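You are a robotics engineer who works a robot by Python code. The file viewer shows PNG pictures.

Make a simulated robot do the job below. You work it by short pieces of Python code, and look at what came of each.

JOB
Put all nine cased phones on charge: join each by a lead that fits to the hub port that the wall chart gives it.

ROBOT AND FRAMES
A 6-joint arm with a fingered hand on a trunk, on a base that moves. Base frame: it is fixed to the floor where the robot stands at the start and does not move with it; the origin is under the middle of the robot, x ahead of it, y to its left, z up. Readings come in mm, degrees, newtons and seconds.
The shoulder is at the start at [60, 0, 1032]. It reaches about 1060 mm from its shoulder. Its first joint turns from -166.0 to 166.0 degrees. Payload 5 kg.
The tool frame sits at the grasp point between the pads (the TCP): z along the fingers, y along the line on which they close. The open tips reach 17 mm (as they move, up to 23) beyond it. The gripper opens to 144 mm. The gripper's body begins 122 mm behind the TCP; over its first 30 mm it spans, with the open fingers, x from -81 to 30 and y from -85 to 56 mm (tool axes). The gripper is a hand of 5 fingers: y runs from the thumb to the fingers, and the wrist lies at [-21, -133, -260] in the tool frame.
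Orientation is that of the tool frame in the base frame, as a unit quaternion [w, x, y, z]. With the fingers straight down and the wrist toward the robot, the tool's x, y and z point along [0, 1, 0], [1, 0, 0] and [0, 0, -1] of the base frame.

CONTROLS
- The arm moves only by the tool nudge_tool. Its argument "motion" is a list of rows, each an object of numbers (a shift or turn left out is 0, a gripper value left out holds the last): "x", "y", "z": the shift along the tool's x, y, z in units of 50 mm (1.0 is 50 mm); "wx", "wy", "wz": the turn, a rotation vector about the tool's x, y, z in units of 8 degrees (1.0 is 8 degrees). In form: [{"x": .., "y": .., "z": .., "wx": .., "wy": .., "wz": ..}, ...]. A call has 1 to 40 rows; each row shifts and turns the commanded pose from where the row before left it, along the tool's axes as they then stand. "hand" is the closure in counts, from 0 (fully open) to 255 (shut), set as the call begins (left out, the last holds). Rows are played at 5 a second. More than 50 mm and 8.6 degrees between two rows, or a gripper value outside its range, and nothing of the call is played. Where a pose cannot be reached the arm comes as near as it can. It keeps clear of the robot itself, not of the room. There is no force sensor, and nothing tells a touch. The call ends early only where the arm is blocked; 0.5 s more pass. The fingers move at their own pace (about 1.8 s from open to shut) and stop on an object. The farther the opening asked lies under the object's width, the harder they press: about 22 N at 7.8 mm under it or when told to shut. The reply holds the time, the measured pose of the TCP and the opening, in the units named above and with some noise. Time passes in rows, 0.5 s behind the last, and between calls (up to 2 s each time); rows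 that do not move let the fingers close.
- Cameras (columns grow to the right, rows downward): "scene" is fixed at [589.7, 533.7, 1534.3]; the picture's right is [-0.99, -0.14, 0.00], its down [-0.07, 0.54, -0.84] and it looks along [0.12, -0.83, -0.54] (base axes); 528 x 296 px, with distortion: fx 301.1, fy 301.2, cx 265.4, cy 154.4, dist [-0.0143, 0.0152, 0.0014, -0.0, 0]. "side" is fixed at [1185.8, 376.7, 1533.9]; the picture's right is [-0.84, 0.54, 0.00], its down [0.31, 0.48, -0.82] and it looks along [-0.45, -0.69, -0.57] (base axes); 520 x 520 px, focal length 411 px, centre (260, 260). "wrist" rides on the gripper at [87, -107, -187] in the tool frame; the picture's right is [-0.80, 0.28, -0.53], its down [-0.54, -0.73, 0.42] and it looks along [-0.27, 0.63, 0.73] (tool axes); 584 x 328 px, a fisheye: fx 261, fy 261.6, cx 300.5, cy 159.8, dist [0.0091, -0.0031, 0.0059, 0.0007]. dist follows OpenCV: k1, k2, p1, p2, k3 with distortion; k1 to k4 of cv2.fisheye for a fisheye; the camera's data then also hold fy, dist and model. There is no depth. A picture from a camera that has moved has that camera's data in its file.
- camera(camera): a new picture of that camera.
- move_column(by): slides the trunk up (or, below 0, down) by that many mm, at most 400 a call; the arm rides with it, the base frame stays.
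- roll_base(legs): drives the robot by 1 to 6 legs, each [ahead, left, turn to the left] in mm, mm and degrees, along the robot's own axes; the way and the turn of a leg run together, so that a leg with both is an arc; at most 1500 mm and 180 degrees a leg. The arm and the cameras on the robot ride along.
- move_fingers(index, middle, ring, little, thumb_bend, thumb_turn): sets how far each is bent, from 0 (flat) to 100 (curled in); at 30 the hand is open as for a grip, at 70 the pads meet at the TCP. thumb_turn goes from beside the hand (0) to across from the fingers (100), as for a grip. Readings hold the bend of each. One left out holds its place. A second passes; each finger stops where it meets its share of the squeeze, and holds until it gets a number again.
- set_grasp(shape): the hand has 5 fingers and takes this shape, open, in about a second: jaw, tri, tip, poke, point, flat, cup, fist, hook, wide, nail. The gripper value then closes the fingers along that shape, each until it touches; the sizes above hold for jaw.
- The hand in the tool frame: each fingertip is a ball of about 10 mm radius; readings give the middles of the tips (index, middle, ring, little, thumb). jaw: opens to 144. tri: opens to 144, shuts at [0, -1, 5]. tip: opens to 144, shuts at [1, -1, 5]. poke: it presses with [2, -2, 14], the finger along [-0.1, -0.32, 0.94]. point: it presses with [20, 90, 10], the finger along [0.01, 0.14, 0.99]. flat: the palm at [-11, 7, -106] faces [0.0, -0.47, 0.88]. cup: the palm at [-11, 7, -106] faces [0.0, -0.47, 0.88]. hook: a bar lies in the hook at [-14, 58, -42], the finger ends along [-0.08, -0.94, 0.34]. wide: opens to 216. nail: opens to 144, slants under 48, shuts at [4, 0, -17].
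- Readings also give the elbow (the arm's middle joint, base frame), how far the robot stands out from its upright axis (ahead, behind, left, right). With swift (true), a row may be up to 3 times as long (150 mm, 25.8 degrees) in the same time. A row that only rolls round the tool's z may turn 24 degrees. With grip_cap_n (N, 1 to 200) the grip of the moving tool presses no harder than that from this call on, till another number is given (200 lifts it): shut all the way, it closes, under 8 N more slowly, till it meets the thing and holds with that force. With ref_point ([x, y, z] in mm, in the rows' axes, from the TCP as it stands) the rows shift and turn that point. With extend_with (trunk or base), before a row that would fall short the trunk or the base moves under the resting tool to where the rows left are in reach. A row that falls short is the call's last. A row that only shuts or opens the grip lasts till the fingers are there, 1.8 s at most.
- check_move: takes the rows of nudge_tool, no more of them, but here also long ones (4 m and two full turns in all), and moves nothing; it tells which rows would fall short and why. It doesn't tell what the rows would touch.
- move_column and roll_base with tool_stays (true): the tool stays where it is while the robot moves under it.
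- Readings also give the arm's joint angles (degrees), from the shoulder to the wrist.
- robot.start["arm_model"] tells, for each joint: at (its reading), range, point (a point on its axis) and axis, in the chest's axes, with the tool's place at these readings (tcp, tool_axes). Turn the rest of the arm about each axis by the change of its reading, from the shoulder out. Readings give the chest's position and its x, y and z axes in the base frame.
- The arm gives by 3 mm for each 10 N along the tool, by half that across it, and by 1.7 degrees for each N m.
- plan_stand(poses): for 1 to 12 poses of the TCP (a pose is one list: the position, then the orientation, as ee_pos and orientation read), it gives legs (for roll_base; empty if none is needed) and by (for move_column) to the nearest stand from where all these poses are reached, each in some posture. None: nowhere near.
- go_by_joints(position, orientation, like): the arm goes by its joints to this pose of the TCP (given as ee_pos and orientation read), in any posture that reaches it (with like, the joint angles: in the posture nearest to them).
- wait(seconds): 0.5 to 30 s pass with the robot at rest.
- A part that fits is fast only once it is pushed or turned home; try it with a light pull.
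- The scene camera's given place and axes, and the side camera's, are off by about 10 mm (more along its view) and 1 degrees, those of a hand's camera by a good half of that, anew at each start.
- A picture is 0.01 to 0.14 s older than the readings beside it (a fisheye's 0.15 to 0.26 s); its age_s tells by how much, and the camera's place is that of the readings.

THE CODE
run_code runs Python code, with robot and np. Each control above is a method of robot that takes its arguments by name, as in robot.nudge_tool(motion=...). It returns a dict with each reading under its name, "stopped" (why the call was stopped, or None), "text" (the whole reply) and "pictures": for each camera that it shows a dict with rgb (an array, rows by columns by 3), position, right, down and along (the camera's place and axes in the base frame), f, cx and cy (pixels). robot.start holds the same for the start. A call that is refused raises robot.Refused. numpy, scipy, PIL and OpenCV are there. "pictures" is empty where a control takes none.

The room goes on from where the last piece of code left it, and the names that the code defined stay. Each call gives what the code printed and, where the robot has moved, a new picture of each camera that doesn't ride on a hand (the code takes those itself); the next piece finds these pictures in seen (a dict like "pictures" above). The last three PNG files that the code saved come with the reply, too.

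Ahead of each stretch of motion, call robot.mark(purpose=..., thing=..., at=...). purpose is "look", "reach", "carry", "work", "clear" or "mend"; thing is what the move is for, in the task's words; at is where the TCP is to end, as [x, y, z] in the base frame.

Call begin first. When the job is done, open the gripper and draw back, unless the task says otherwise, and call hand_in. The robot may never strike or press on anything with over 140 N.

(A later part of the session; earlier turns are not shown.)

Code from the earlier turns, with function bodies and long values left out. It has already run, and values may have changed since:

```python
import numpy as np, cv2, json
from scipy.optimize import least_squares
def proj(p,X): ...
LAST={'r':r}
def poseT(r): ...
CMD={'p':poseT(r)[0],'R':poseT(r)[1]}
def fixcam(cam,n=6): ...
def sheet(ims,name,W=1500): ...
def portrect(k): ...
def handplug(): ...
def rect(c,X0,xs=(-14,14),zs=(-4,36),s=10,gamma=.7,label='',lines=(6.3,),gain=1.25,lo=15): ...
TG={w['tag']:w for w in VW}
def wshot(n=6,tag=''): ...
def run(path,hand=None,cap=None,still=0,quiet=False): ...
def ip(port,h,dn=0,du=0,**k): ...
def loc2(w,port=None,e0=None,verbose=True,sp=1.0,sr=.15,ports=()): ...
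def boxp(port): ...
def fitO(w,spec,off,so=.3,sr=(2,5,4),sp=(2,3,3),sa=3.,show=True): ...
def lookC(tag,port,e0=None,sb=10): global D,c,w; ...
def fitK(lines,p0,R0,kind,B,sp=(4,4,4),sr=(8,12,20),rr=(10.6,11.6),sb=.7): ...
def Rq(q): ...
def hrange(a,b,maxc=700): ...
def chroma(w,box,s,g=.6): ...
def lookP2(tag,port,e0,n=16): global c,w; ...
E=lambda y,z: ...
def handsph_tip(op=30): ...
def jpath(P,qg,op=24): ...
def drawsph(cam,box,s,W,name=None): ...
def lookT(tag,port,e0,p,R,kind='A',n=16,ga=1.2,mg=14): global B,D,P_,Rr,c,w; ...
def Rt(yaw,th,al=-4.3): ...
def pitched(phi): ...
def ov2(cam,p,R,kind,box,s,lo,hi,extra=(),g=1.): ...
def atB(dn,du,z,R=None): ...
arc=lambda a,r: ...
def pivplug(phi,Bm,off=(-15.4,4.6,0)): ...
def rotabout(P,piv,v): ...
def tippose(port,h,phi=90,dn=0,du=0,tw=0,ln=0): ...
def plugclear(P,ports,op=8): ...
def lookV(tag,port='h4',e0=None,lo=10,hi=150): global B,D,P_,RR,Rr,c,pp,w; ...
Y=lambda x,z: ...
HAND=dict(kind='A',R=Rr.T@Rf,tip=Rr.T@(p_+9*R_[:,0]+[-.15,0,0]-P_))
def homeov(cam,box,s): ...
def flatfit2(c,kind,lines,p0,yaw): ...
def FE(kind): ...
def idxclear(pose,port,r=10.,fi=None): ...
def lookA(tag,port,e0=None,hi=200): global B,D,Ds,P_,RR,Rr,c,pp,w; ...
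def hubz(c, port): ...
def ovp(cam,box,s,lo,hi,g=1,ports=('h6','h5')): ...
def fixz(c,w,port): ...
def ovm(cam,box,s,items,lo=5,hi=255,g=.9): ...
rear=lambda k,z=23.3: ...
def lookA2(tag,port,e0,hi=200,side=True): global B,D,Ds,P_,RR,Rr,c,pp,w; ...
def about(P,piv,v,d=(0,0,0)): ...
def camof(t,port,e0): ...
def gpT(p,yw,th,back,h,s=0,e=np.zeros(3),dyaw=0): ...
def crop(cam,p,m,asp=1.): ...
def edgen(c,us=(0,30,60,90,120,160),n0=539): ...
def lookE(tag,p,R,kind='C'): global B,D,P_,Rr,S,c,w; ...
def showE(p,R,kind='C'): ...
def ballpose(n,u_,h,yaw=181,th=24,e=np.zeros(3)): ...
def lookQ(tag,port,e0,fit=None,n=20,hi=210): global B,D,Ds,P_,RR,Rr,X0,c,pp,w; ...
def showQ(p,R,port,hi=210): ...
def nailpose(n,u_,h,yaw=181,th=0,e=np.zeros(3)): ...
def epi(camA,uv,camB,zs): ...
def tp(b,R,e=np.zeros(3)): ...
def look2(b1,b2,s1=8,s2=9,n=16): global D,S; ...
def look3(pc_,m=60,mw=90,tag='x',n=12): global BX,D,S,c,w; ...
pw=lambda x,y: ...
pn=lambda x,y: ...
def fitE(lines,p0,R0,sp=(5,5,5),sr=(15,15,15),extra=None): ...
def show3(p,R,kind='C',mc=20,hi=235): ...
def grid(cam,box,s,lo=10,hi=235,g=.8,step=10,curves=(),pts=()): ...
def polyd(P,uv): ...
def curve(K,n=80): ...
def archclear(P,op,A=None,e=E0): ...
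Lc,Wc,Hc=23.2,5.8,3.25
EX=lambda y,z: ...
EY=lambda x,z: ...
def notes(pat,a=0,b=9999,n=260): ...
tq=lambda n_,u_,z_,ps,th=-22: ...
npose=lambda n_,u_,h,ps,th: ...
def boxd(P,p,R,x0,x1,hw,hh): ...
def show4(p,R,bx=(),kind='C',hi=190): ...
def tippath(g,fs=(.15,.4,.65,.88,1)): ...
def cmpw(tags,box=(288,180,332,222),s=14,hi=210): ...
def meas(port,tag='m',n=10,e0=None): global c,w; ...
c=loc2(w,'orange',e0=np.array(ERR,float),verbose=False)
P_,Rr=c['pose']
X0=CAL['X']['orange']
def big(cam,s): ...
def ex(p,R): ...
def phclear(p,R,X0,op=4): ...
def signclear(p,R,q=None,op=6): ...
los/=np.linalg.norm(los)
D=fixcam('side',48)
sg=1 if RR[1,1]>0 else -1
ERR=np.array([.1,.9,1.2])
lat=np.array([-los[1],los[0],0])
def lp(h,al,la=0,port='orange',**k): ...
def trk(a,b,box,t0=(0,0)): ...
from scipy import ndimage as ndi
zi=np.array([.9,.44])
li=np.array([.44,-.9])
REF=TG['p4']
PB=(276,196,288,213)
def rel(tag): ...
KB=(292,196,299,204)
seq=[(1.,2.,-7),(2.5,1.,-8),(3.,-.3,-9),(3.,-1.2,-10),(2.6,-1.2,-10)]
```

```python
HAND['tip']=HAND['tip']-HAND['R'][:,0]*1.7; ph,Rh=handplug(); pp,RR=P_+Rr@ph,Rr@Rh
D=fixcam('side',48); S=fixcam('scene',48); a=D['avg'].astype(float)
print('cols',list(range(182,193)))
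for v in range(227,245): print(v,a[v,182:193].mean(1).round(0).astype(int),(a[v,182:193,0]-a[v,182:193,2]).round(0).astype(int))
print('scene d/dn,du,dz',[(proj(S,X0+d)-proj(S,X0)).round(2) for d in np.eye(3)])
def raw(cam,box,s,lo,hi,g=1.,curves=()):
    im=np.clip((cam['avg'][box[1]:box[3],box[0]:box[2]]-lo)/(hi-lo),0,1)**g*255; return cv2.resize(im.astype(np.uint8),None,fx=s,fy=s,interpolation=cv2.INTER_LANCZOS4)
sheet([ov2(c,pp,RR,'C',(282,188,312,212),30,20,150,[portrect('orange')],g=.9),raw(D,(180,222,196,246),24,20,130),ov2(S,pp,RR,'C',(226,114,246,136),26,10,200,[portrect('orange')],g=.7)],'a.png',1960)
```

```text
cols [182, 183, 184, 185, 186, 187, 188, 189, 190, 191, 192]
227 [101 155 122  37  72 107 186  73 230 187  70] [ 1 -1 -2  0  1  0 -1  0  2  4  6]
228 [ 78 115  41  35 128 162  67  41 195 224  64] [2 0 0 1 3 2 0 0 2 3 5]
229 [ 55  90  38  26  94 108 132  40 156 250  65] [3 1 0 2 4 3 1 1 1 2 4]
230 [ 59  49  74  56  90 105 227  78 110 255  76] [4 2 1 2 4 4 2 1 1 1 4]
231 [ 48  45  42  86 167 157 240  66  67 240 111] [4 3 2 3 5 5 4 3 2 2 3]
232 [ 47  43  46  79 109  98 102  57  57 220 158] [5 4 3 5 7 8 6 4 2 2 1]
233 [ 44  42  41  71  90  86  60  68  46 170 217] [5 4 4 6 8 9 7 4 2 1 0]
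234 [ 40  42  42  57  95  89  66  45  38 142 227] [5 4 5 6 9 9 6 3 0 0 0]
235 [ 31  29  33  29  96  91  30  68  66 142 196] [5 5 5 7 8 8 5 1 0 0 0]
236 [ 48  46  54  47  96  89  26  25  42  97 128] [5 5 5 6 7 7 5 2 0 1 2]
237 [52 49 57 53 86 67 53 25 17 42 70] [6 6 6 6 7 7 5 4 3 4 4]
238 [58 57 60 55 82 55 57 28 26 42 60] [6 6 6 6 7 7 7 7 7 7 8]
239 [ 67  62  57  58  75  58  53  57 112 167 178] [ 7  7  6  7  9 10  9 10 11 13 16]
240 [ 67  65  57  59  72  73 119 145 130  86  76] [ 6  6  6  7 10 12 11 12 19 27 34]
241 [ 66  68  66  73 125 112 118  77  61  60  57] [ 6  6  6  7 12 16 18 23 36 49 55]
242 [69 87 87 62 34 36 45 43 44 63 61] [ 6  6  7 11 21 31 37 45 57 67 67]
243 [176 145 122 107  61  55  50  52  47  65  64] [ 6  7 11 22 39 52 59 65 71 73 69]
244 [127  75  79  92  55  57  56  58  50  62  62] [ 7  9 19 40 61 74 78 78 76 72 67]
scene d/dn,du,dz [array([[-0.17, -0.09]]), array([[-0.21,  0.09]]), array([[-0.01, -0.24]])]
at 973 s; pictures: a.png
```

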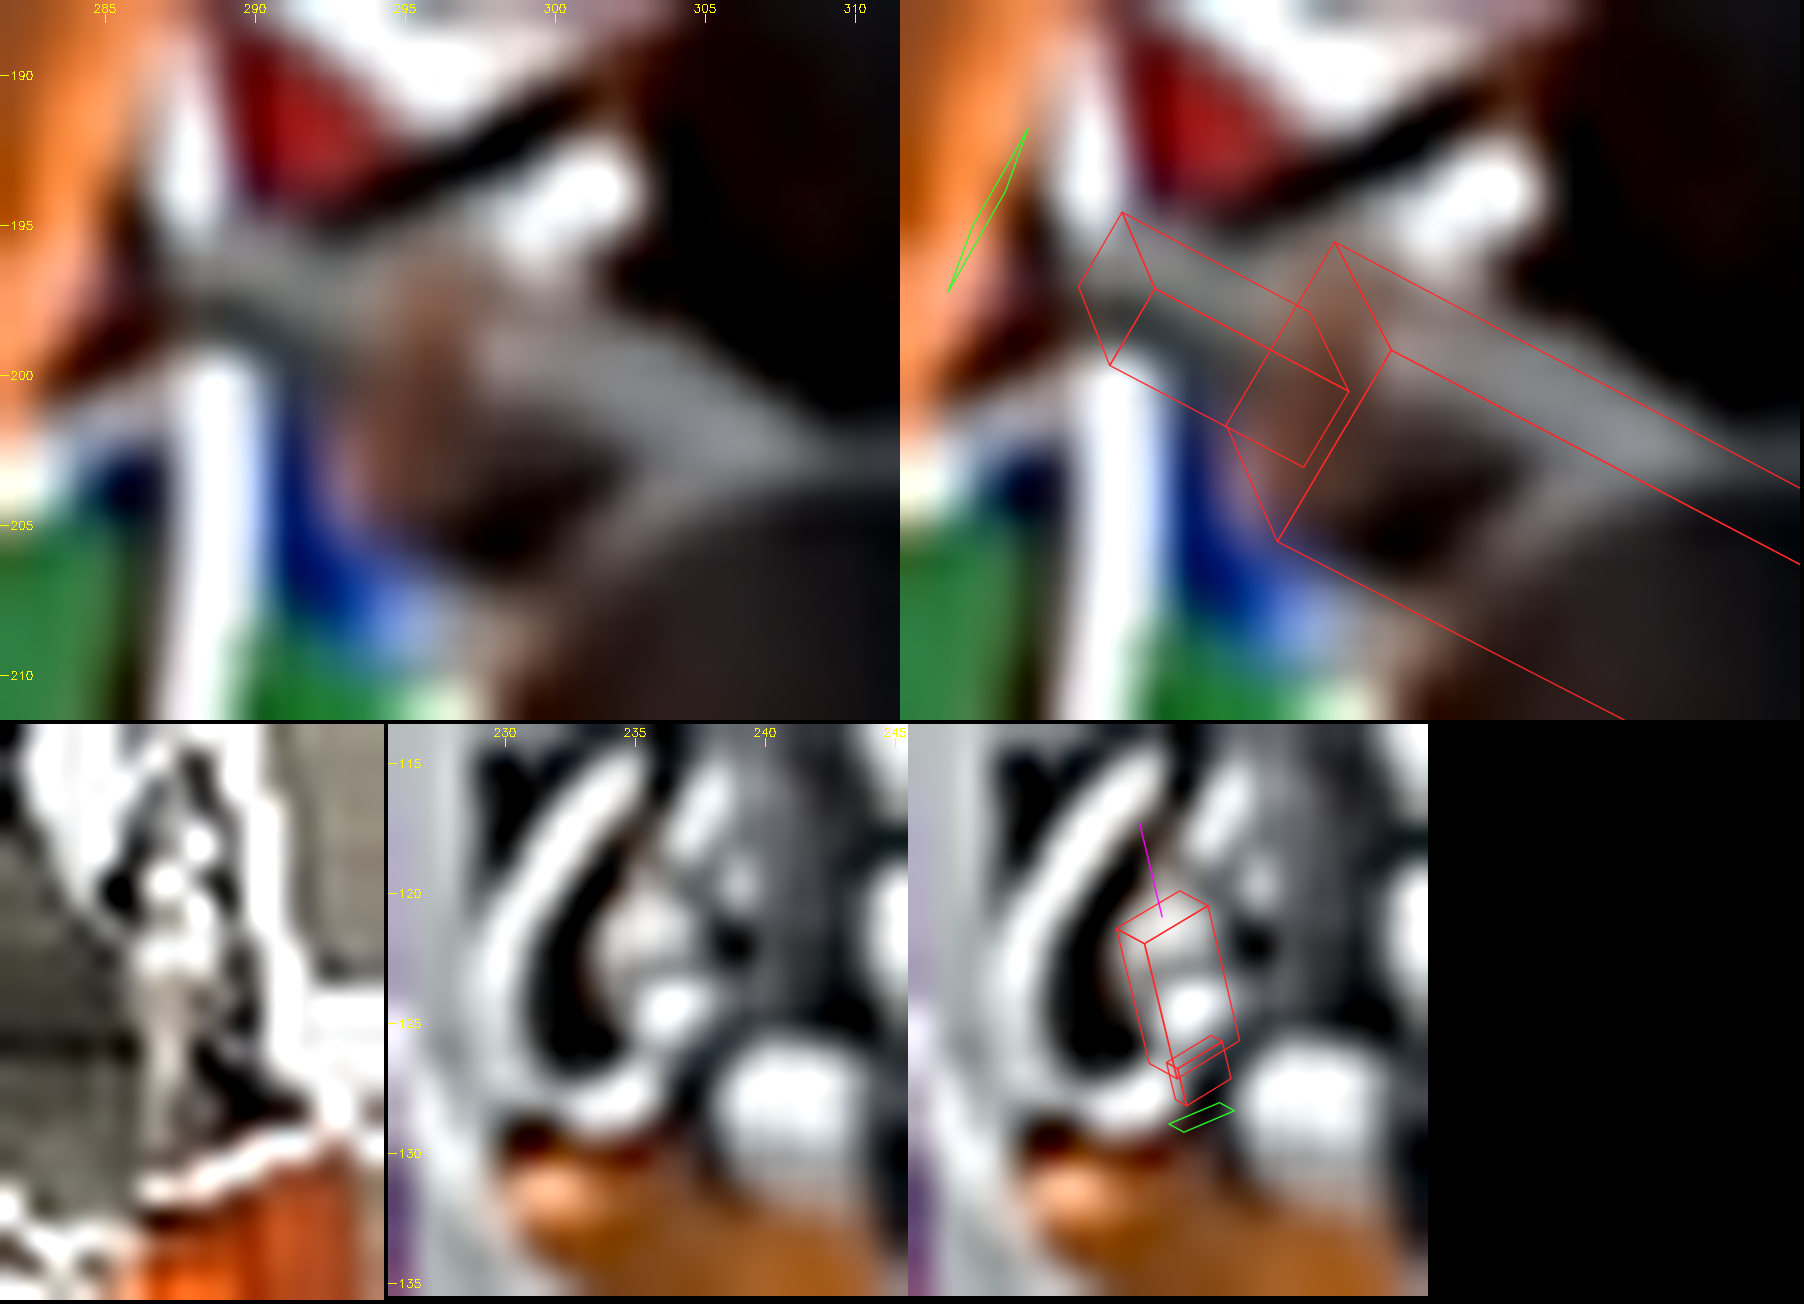

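```python
ERR=np.array([.37,1.3,1.2]); HAND['tip']=HAND['tip']+Rr.T@(.22*lat); REF=TG['p7']
def prof(w_,l0=202.0,x0=296.):
    t=np.arange(-7,7.01,.25); out=[]
    for off in(-1,0,1): 
        xy=np.array([x0,l0])+t[:,None]*zi+off*li; out.append(np.stack([ndi.map_coordinates(w_['avg'][...,k],[xy[:,1],xy[:,0]],order=3) for k in range(3)],-1))
    o=np.mean(out,0); return t,o
def front(w_):
    t,o=prof(w_); s=o[:,0]; k=(t>-1.5)&(t<5.5); g=np.gradient(s); i=np.where(k)[0][np.argmin(g[k])]; wv=np.clip(-g[i-4:i+5],0,None); return float((t[i-4:i+5]*wv).sum()/wv.sum())/1.13
print({t:round(front(TG[t]),2) for t in['p2b','p3','p4','s0','s1','s2','s3','p5','t0','t1','t2','t3','t4','p6','p7']})
def pk(h,dn,du,tw=-2,tilt=-10,lean=1): return ip('orange',h,dn=dn,du=du,tw=tw,tilt=tilt,lean=lean)
run([pk(h,.15,-1.1) for h in(3.,1.9,1.5)],still=1,quiet=True); o,er=meas('orange','q0',12); print(o.round(2),er.round(2))
dn=.15+(.12-o[0])*.8
run([pk(h,dn,-1.1) for h in(.8,.1,-.5,-.9)],still=1,quiet=True); lookQ('q1','orange',er); print('front',front(TG['q0']),front(TG['q1']))
a=trk(TG['q0'],TG['q1'],(274,194,285,210),(2,1)); print('hand moved dz,dlat',round(-a@zi/1.33,2),round(-a@li/1.33,2))
```

```text
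{'p2b': -0.19, 'p3': 1.52, 'p4': 0.87, 's0': 1.29, 's1': 1.1, 's2': 1.73, 's3': 1.54, 'p5': 1.52, 't0': 0.9, 't1': 1.75, 't2': 1.99, 't3': 1.55, 't4': 1.74, 'p6': 1.74, 'p7': 1.77}
[ 0.11 -1.78  2.06] [0.26 0.81 1.68]
q1 err [0.2  0.68 2.87] sd [0.25 0.42 0.29] read [ 0.5 -0.9  1.7] w 2.7 [  5.4  12.1 -15.3] [  3.2 -13.  -18.4] balls [[-13.3, 4.9, 16.9], [3.0, -13.9, 22.3]] pitch 14.2 yaw 46.7
tip-socket [ 0.06 -1.88  0.83] lat -0.46 along -1.82 plug rot [-10.3   1.   -1.5]
front -1.0188603096164797 1.9629039479533041
hand moved dz,dlat -1.4 -0.05
at 975 s; pictures: scene, side, a.png
```

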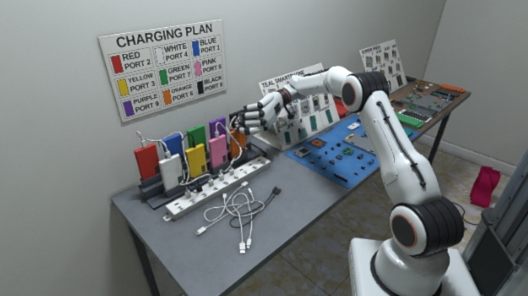

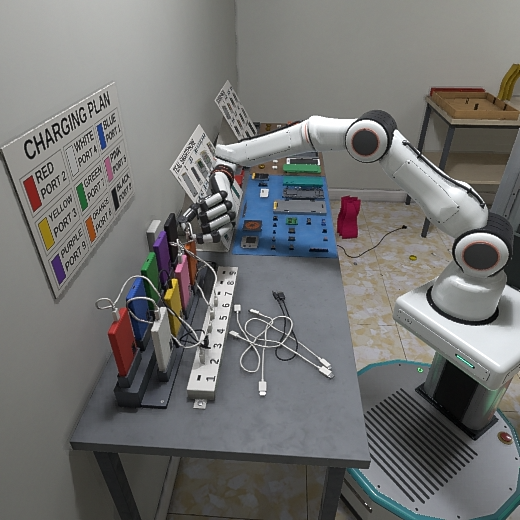

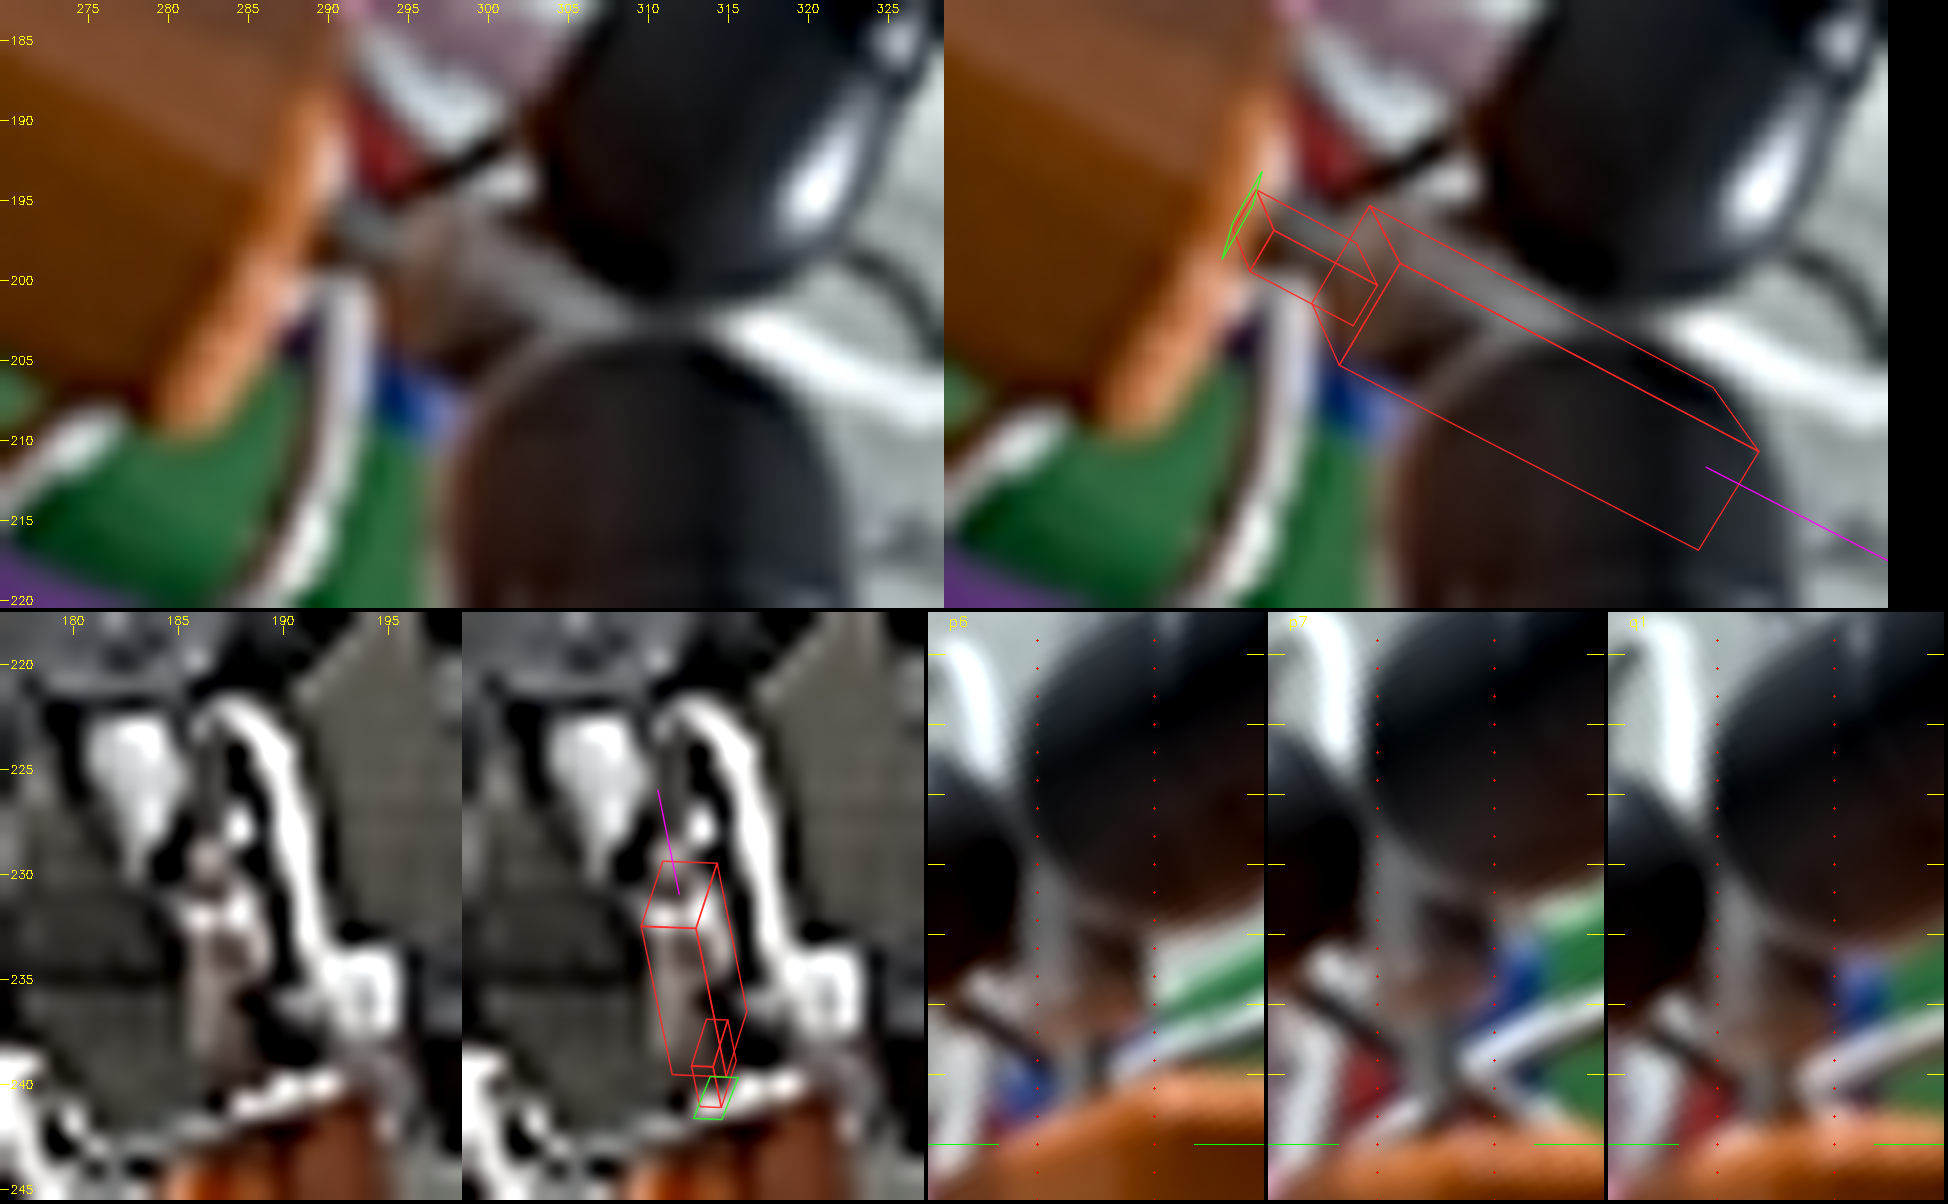

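```python
HAND['tip']=HAND['tip']+Rr.T@(2.0*los+[0,0,.4]); ERR=np.array([.25,.8,1.5])
run([pk(h,dn,du) for h,dn,du in[(.8,.6,.2),(2.2,.5,0),(2.8,.1,-.9),(2.2,0,-1.),(1.9,0,-1.)]],still=1,quiet=True); lookQ('q2','orange',ERR)
D=fixcam('side',32); a=D['avg'].astype(float)
for v in range(229,242): print(v,a[v,182:193].mean(1).round(0).astype(int))
for x in(-Lc,0): print(x,proj(D,pp+np.array([[x,sg*Wc,-Hc],[x,sg*Wc,Hc]])@RR.T).round(1).tolist())
S=fixcam('scene',32)
sheet([ov2(c,pp,RR,'C',(282,188,312,212),30,20,150,[portrect('orange')],g=.9),rect(c,X0,zs=(-2,18),xs=(-8,8),s=30,gain=2,lo=20,gamma=.9,lines=(2.0,4.3)),ov2(S,pp,RR,'C',(226,114,246,136),26,10,200,[portrect('orange')],g=.7)],'b.png',1960)
```

```text
q2 err [0.38 1.26 1.49] sd [0.25 0.45 0.27] read [ 0.6  0.8 -0.5] w 2.7 [  5.4  12.1 -15.3] [  3.2 -13.  -18.4] balls [[-13.8, 4.1, 17.6], [2.5, -14.6, 23.0]] pitch 14.2 yaw 46.7
tip-socket [ 0.2  -0.7   1.94] lat -0.35 along -0.64 plug rot [-10.3   1.   -1.5]
229 [ 50  83  62  29  92 100  92  33  81 255 108]
230 [ 54  66  53  30  76  76 143 138  65 244 149]
231 [ 47  48  37  93 109  76 157 104  48 205 179]
232 [ 48  41  34  82 209 197 209 116  35 155 228]
233 [ 40  42  39  33 100  85  79 121  33 105 221]
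234 [ 34  41  42  35  96  74  75 109  31  65 196]
235 [ 28  27  31  40  88  79  52  49  41 113 152]
236 [ 49  46  54  51  81  83  41  26  76 104 113]
237 [52 49 57 50 76 79 51 22 27 54 77]
238 [58 55 60 57 62 58 53 22 19  9 58]
239 [ 64  62  61  58  62  57  59  36  51  50 172]
240 [ 67  65  60  56  61  47  31  46 157 132 128]
241 [ 63  65  65  64  59  90  83 112  93  75  69]
-23.2 [[184.8, 232.3], [187.4, 232.4]]
0 [[186.3, 239.4], [188.9, 239.5]]
at 976 s; pictures: scene, side, a.png, b.png
```

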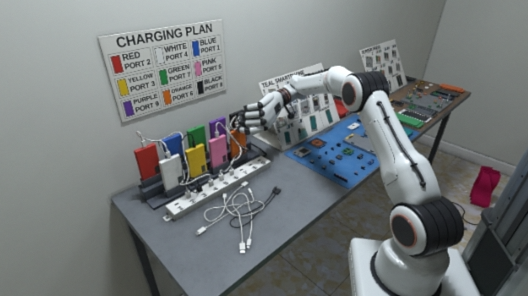

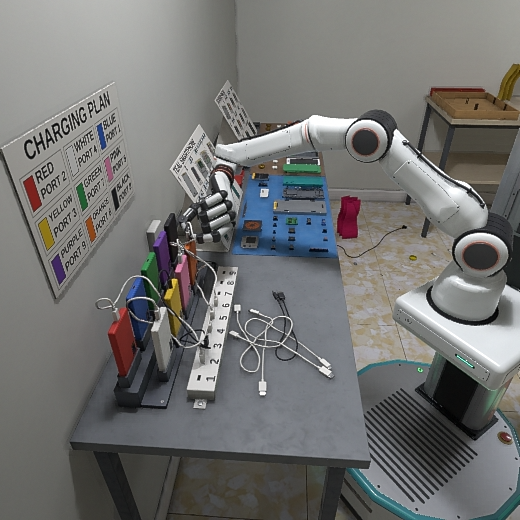

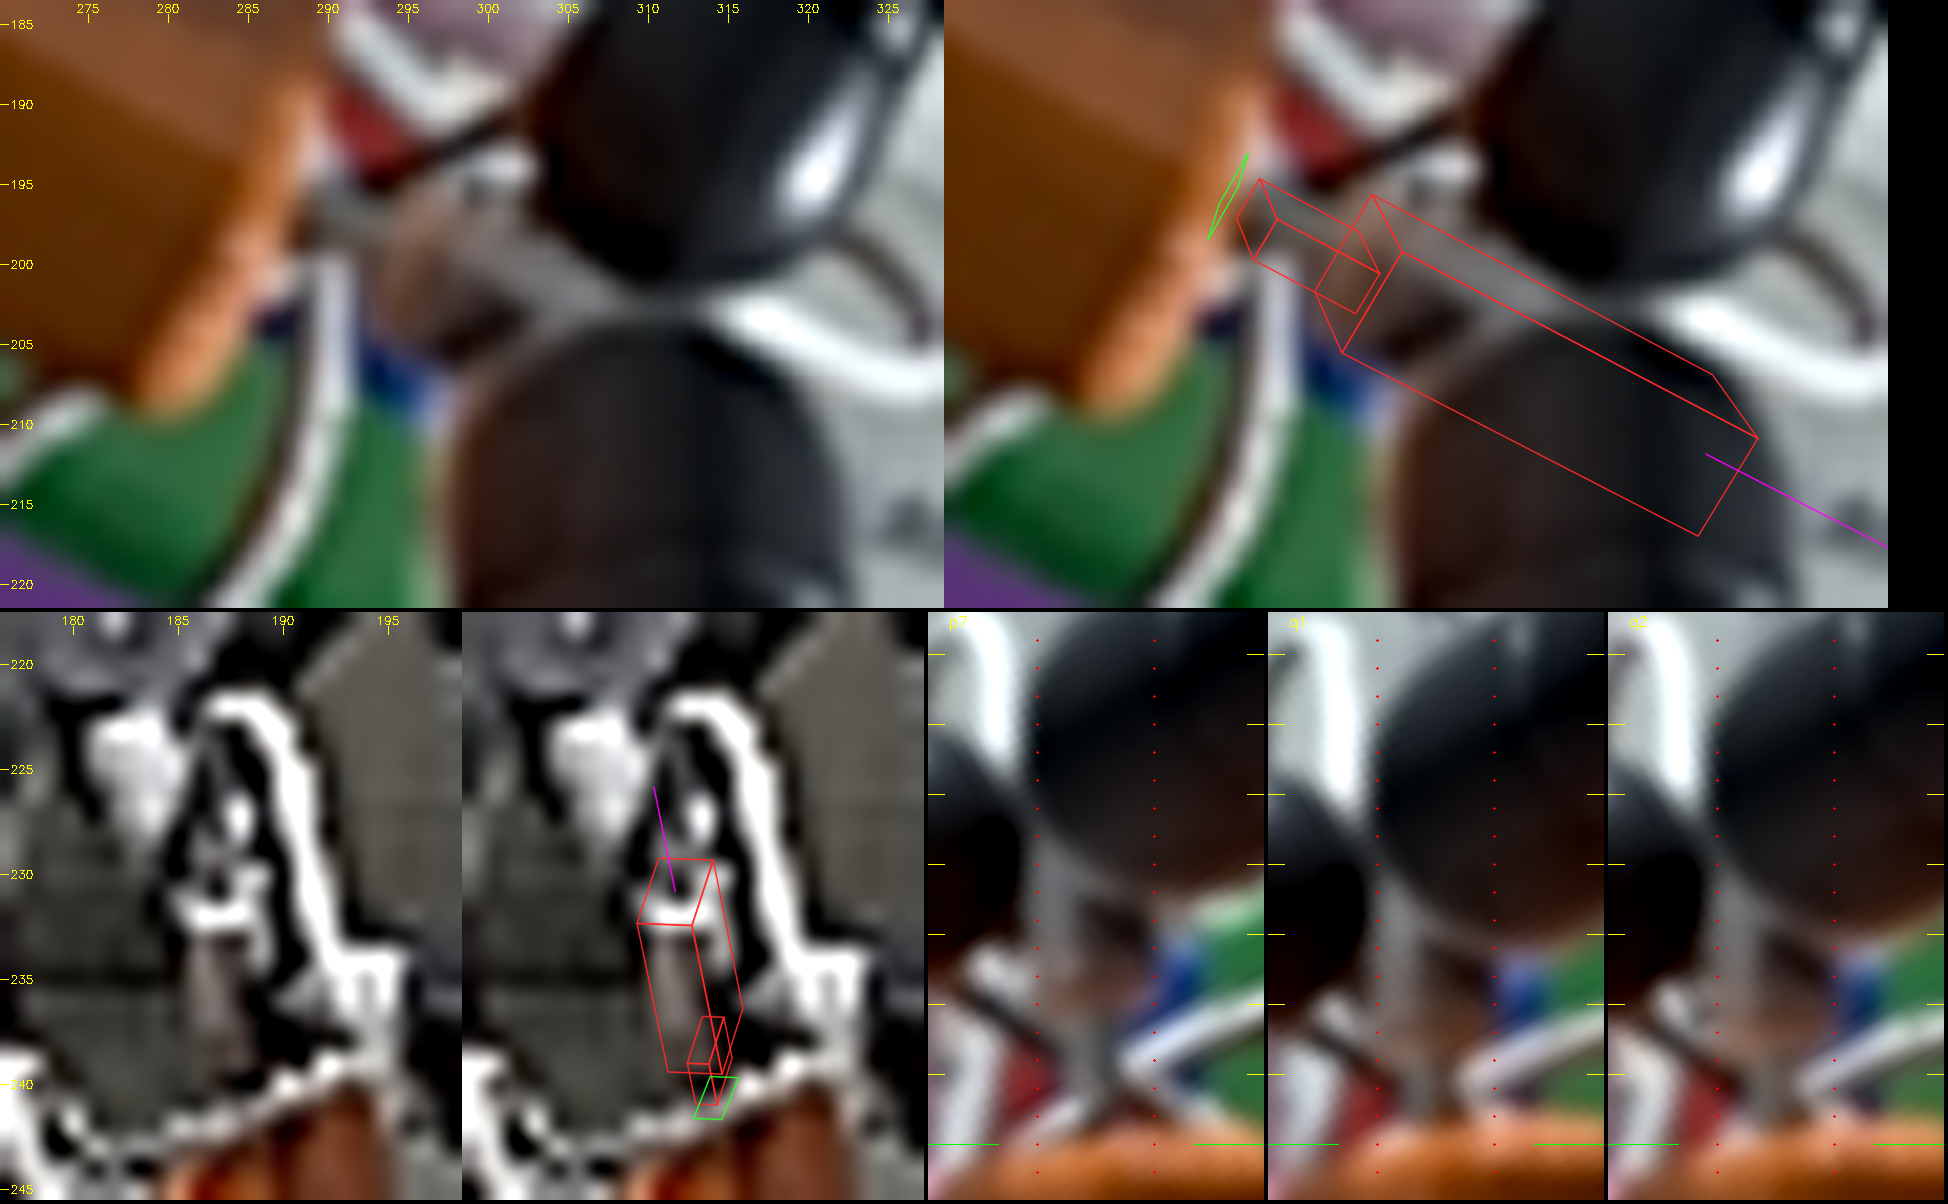

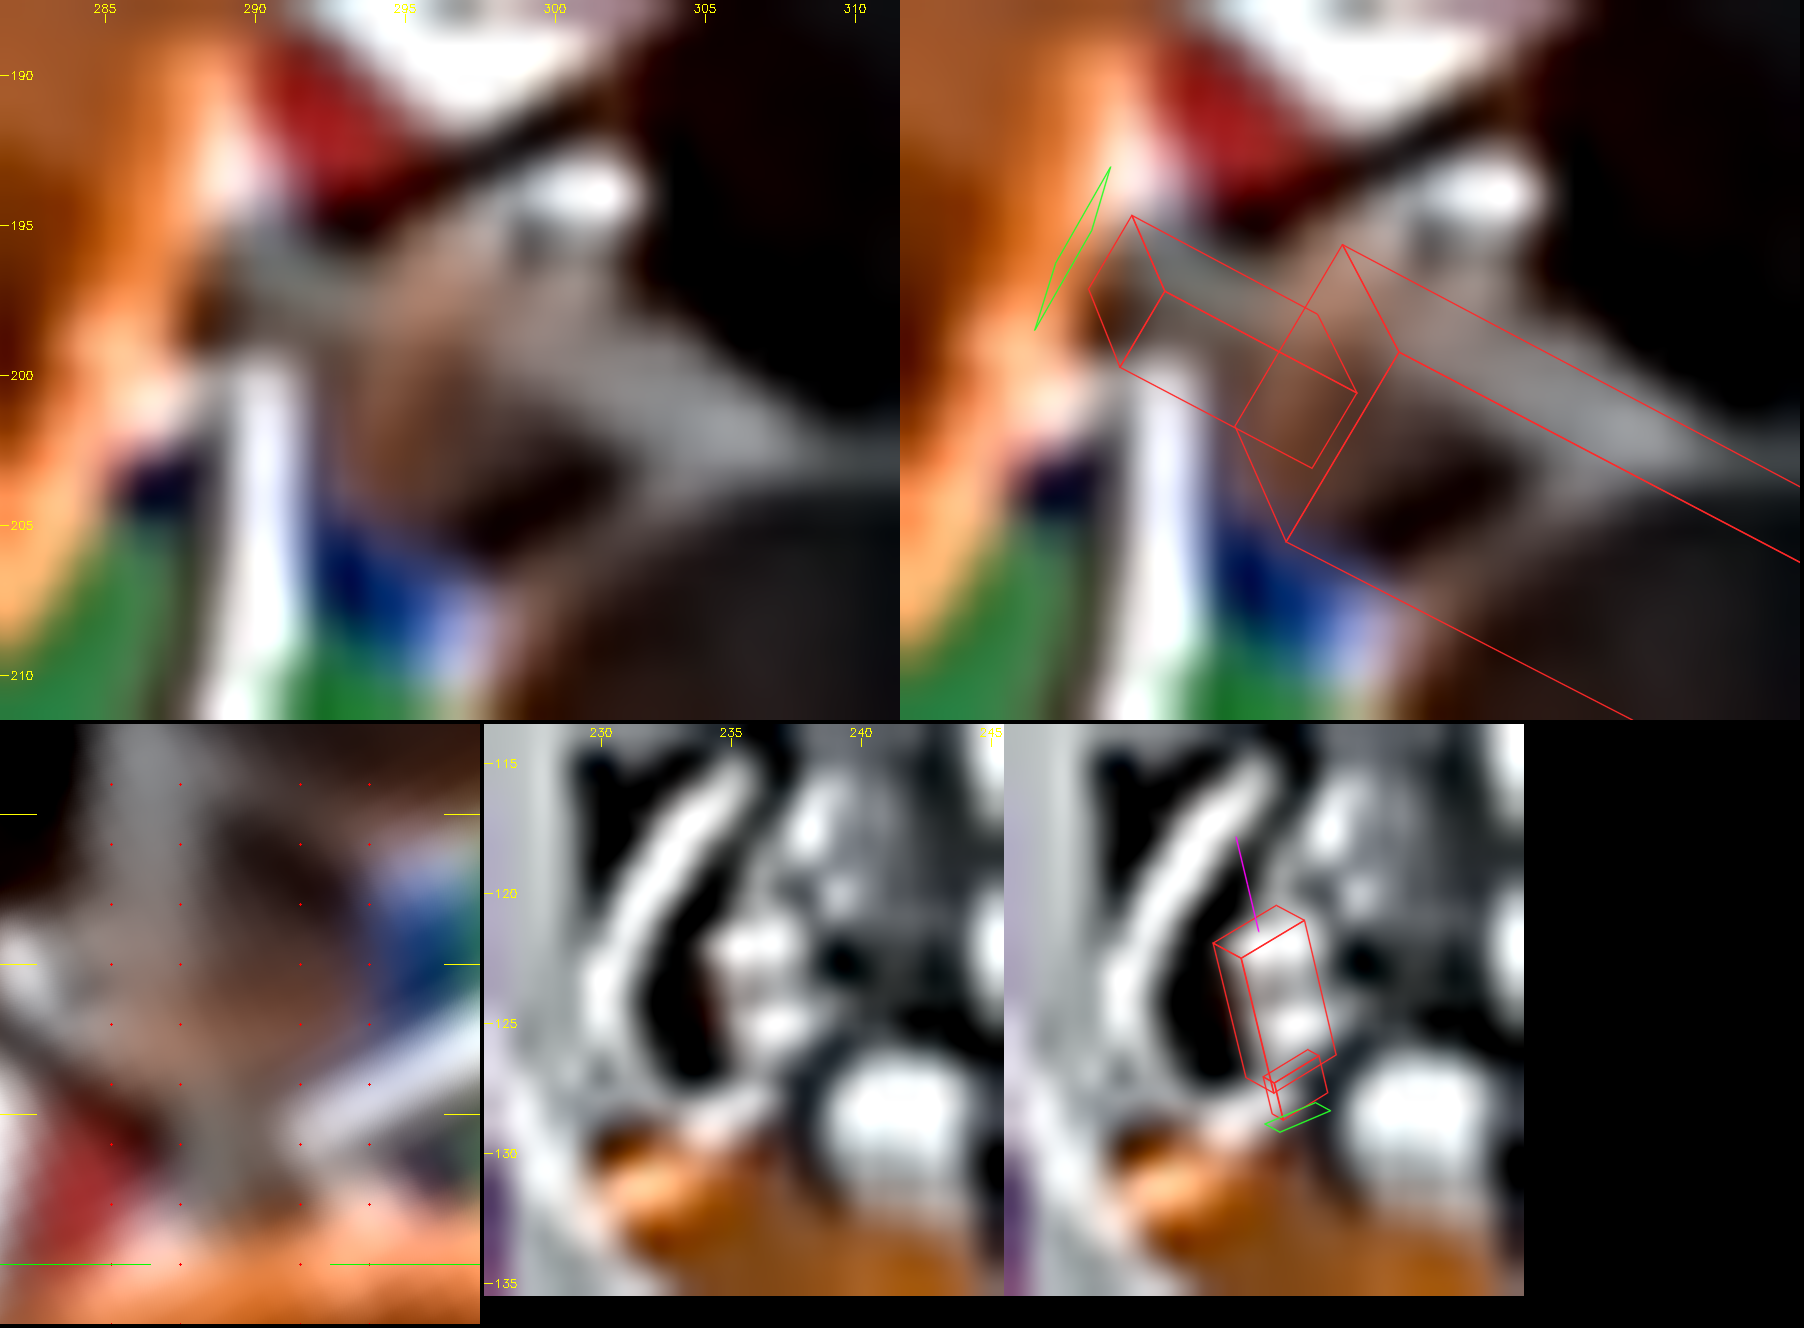

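```python
ims=[]
for t in ['p2b','p3','p4','s0','s1','s2','s3','t0','t1','t2','t3','t4','p7','q0','q1','q2']:
    w_=TG[t]; cc=loc2(w_,'orange',e0=np.array([.4,1,2.2]),verbose=False)
    # re-reference on the orange phone's near top corner
    ref=TG['p2b'] if t[0] in 'pst' and t!='p7' else TG['q2']
    tt,o=prof(w_,201.2,295.); rb=o[:,0]-o[:,2]; k=(tt>-3)&(tt<5); wv=np.clip(rb[k]-.55*rb[k].max(),0,None); cen=(tt[k]*wv).sum()/wv.sum()/1.13
    o_=cc['pose'][0]+cc['pose'][1]@HAND['tip']-X0; lo_=X0-cc['position']; lo_[2]=0; lo_/=np.linalg.norm(lo_)
    print(t,'band',round(cen,2),'hand',o_.round(2),'lat',round(o_@[-lo_[1],lo_[0],0],2),'z+band',round(o_[2]+cen,2))
    ims.append(rect(cc,X0,zs=(-2,15),xs=(-8,8),s=15,gain=2,lo=20,gamma=.9,lines=(2.0,4.3),label=t))
sheet(ims,'a.png',1960)
```

```text
p2b band -0.85 hand [0.26 0.76 7.  ] lat -0.09 z+band 6.14
p3 band -0.81 hand [0.06 1.18 3.13] lat 0.2 z+band 2.32
p4 band -0.86 hand [ 0.21 -0.93  2.97] lat -0.41 z+band 2.11
s0 band -0.57 hand [0.66 0.2  3.54] lat -0.6 z+band 2.97
s1 band -0.59 hand [ 0.12 -0.56  2.89] lat -0.24 z+band 2.31
s2 band -0.61 hand [-1.04  0.62  3.76] lat 1.15 z+band 3.15
s3 band -0.41 hand [-0.29  0.39  3.47] lat 0.37 z+band 3.06
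t0 band -0.87 hand [0.86 1.6  4.04] lat -0.47 z+band 3.17
t1 band -0.6 hand [0.02 1.4  1.3 ] lat 0.29 z+band 0.7
t2 band -0.52 hand [0.39 2.14 3.39] lat 0.1 z+band 2.86
t3 band 0.22 hand [0.25 3.42 2.95] lat 0.53 z+band 3.17
t4 band 0.42 hand [1.11 6.36 3.7 ] lat 0.44 z+band 4.12
p7 band 0.24 hand [0.46 1.43 4.77] lat -0.14 z+band 5.02
q0 band -0.1 hand [0.64 0.07 2.45] lat -0.61 z+band 2.35
q1 band 0.07 hand [0.66 0.1  1.25] lat -0.62 z+band 1.32
q2 band -0.12 hand [ 0.24 -0.59  1.98] lat -0.36 z+band 1.86
at 976 s; pictures: a.png
```

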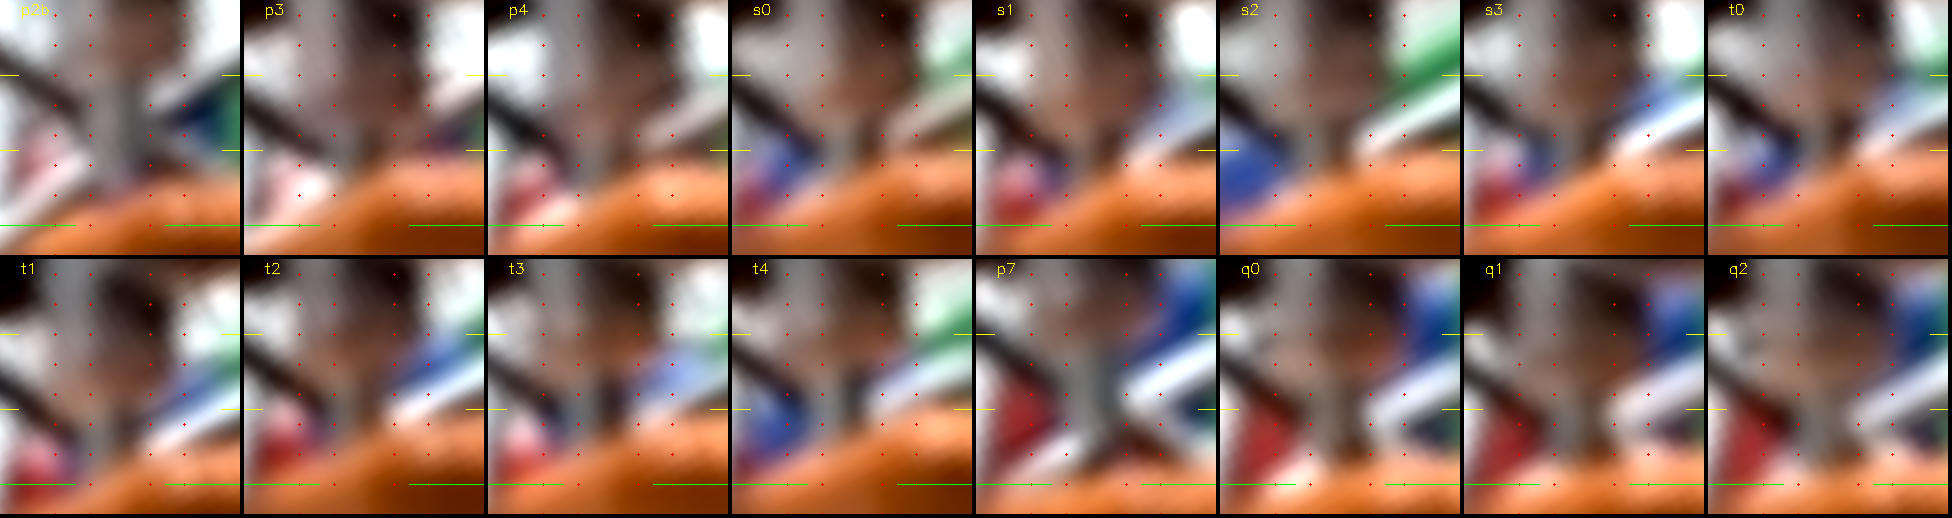

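```python
def band(w_):
    tt,o=prof(w_,201.2,295.); rb=o[:,0]-o[:,2]; k=(tt>-3)&(tt<5); wv=np.clip(rb[k]-.55*rb[k].max(),0,None); return (tt[k]*wv).sum()/wv.sum()/1.13
def rel(w_,t0=(1,.5)):
    a=trk(TG['q2'],w_,(275,196,286,211),t0); return np.array([-a@zi/1.33,-a@li/1.33,band(w_)-band(TG['q2'])]).round(2)
print('q1',rel(TG['q1']),'q0',rel(TG['q0']))
ims=[]
for i,dn in enumerate([.15,.75,-.45]):
    up=[(.6,dn0,-4.4),(2.0,(dn+dn0)/2,-4.4)] if i else [(2.2,.1,-2.8),(2.2,dn,-4.4)]
    run([pk(h,a_,b_) for h,a_,b_ in up+[(1.7,dn,-4.4),(.6,dn,-4.4),(-.4,dn,-4.4),(-1.1,dn,-4.4)]],still=1,quiet=True); dn0=dn
    w=wshot(12,'r%d'%i); o=rel(w); print(dn,'hand dz,dlat,band',o,'tip dz',round(o[0]+o[2],2),'read',(poseT(LAST['r'])[0]-CMD['p']).round(1))
    if o[0]+o[2]<-1.35: print('dip'); break
lookQ('r','orange',ERR+[0,0,.7])
```

```text
q1 [-0.87 -0.14  0.19] q0 [ 0.36 -0.79  0.02]
0.15 hand dz,dlat,band [-0.13 -0.93  0.57] tip dz 0.44 read [ 2.2 -0.3  3. ]
0.75 hand dz,dlat,band [-0.72 -0.89  1.08] tip dz 0.36 read [ 1.4 -0.   1.9]
-0.45 hand dz,dlat,band [-1.87 -0.39  2.07] tip dz 0.2 read [0.6 0.5 1.8]
r err [0.28 1.1  2.01] sd [0.25 0.44 0.3 ] read [0.6 0.5 1.8] w 2.9 [  5.4  12.1 -15.3] [  2.4 -13.1 -18.5] balls [[-14.3, 0.6, 15.1], [2.0, -18.1, 21.3]] pitch 14.2 yaw 46.5
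tip-socket [-0.34 -4.26 -0.54] lat -0.58 along -4.23 plug rot [-10.4   0.9  -1.6]
at 981 s; pictures: scene, side, a.png
```

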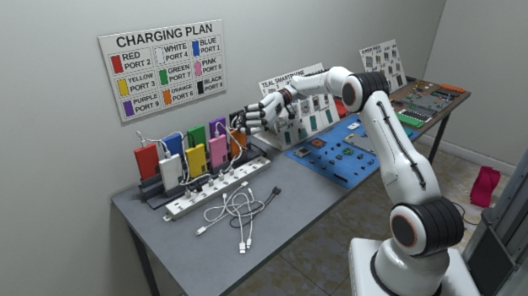

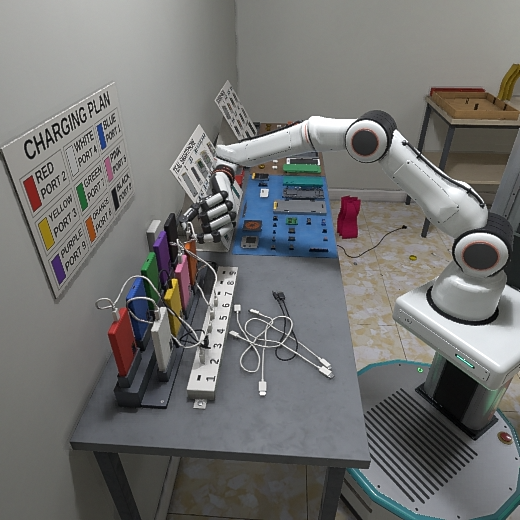

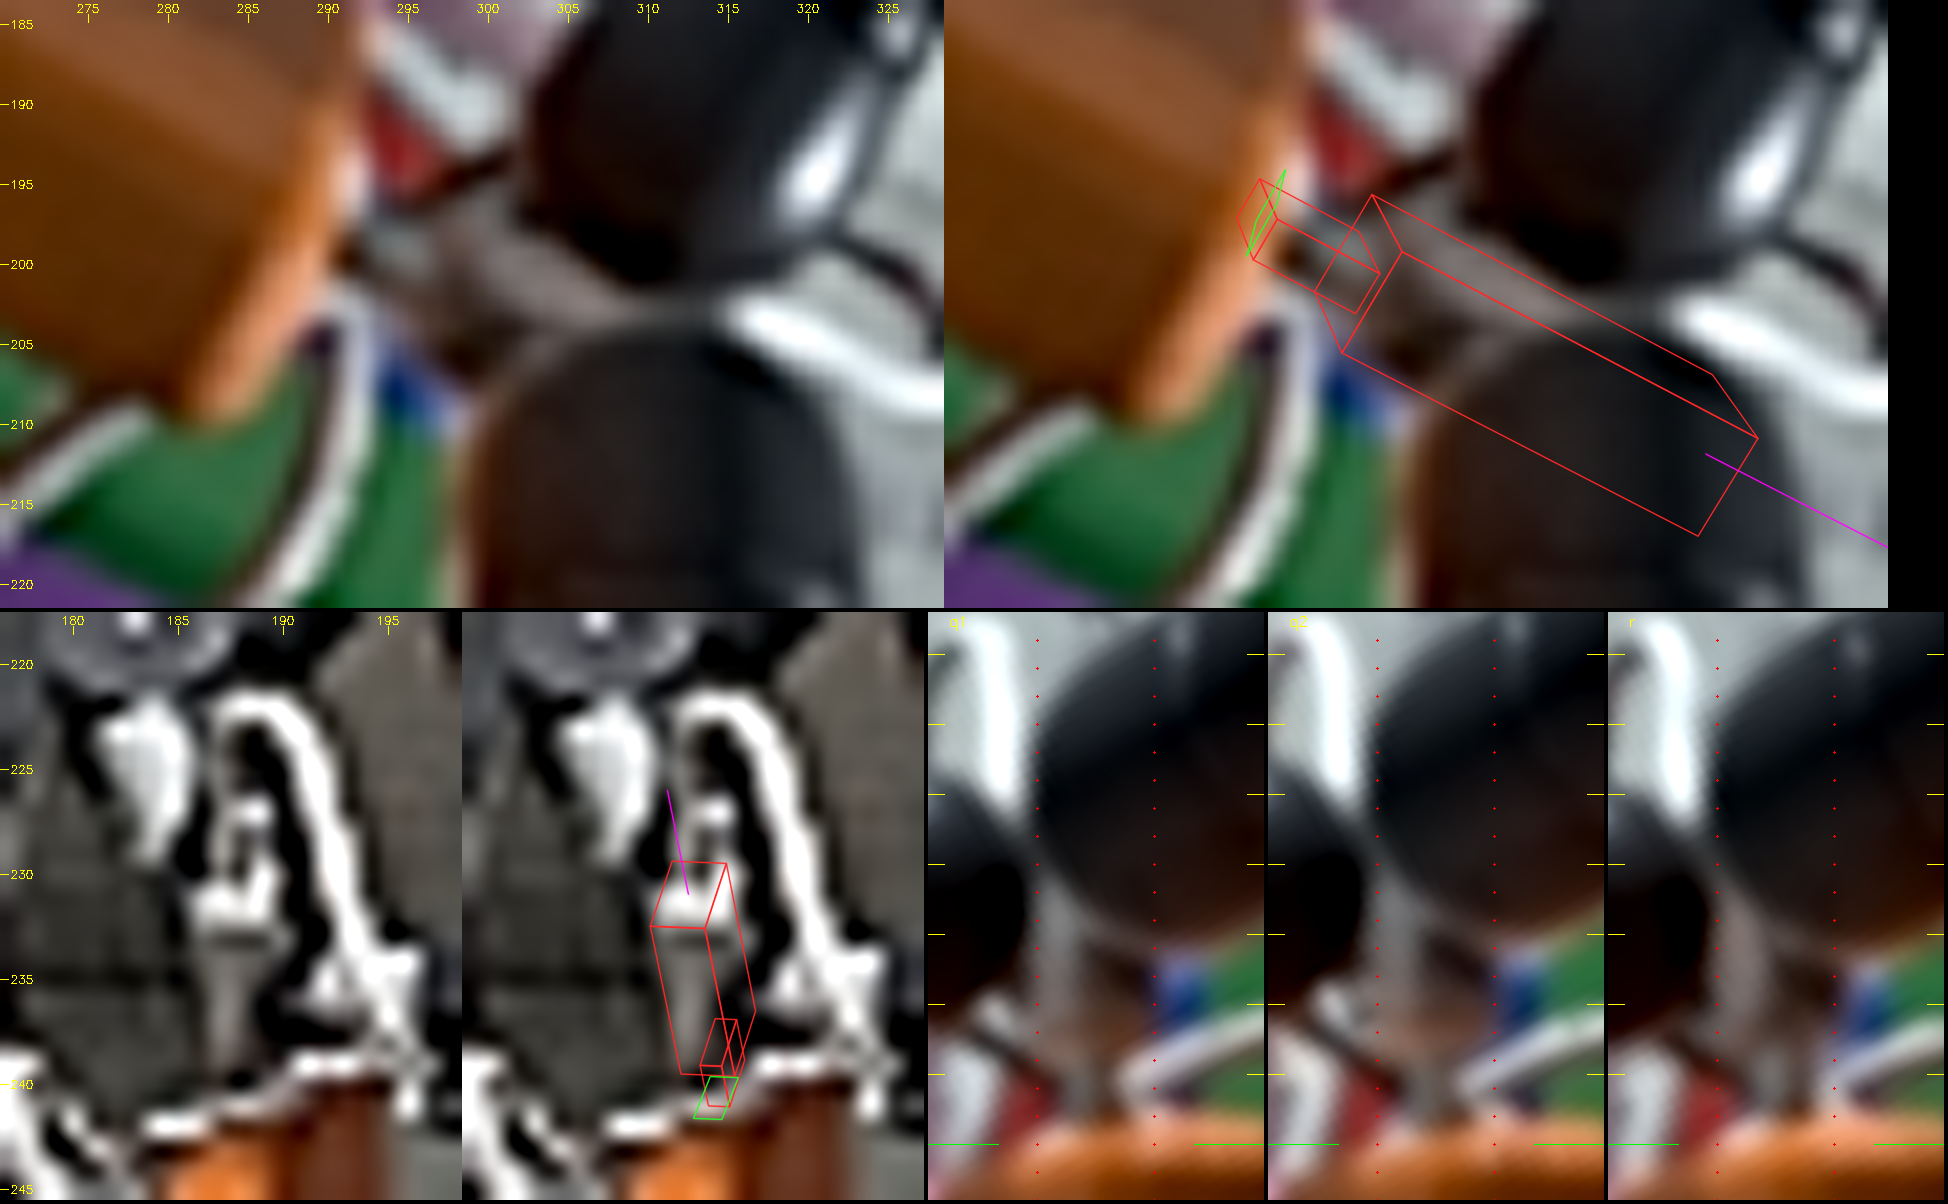

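```python
HAND['tip']=HAND['tip']-HAND['R'][:,0]*.75
seq=[(-.1,-.3,-3.4,-10,-2),(-.3,-.1,-2.2,-10,-3),(-.6,0,-1.1,-9.5,-1),(-.9,.1,-.4,-8.5,-4),(-1.1,.1,0,-7,-1),(-1.3,.1,.2,-5.5,-5),(-1.6,.1,.2,-4,-2),(-1.9,.1,.1,-3,-5),(-2.1,.1,0,-2.5,-3)]
path=[pk(h,dn,du,tw,tl) for h,dn,du,tl,tw in seq]; print([signclear(*g)[0] for g in path],[phclear(*g,X0)[0] for g in path])
run(path,still=1,quiet=True,cap=12); lookQ('u1','orange',ERR+[0,0,.7])
S=fixcam('scene',24)
sheet([ov2(c,pp,RR,'C',(282,188,312,212),30,20,150,[portrect('orange')],g=.9),rect(c,X0,zs=(-2,18),xs=(-8,8),s=30,gain=2,lo=20,gamma=.9,lines=(2.0,4.3)),ov2(S,pp,RR,'C',(226,114,246,136),26,10,200,[portrect('orange')],g=.7)],'b.png',1960)
```

```text
[np.float64(25.5), np.float64(28.5), np.float64(20.7), np.float64(28.3), np.float64(15.4), np.float64(25.4), np.float64(12.4), np.float64(20.1), np.float64(12.5)] [np.float64(5.7), np.float64(5.4), np.float64(4.9), np.float64(3.4), np.float64(3.0), np.float64(1.3), np.float64(1.0), np.float64(-0.3), np.float64(-0.2)]
u1 err [0.32 0.96 3.32] sd [0.25 0.38 0.32] read [0.4 0.1 2.1] w 2.1 [  5.4  12.1 -15.3] [  2.4 -13.1 -18.5] balls [[-13.8, 3.2, 15.2], [2.0, -16.6, 19.0]] pitch 9.1 yaw 44.7
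tip-socket [ 0.11 -0.06 -0.19] lat -0.12 along -0.04 plug rot [-3.2  1.1 -3.1]
at 983 s; pictures: scene, side, a.png, b.png
```

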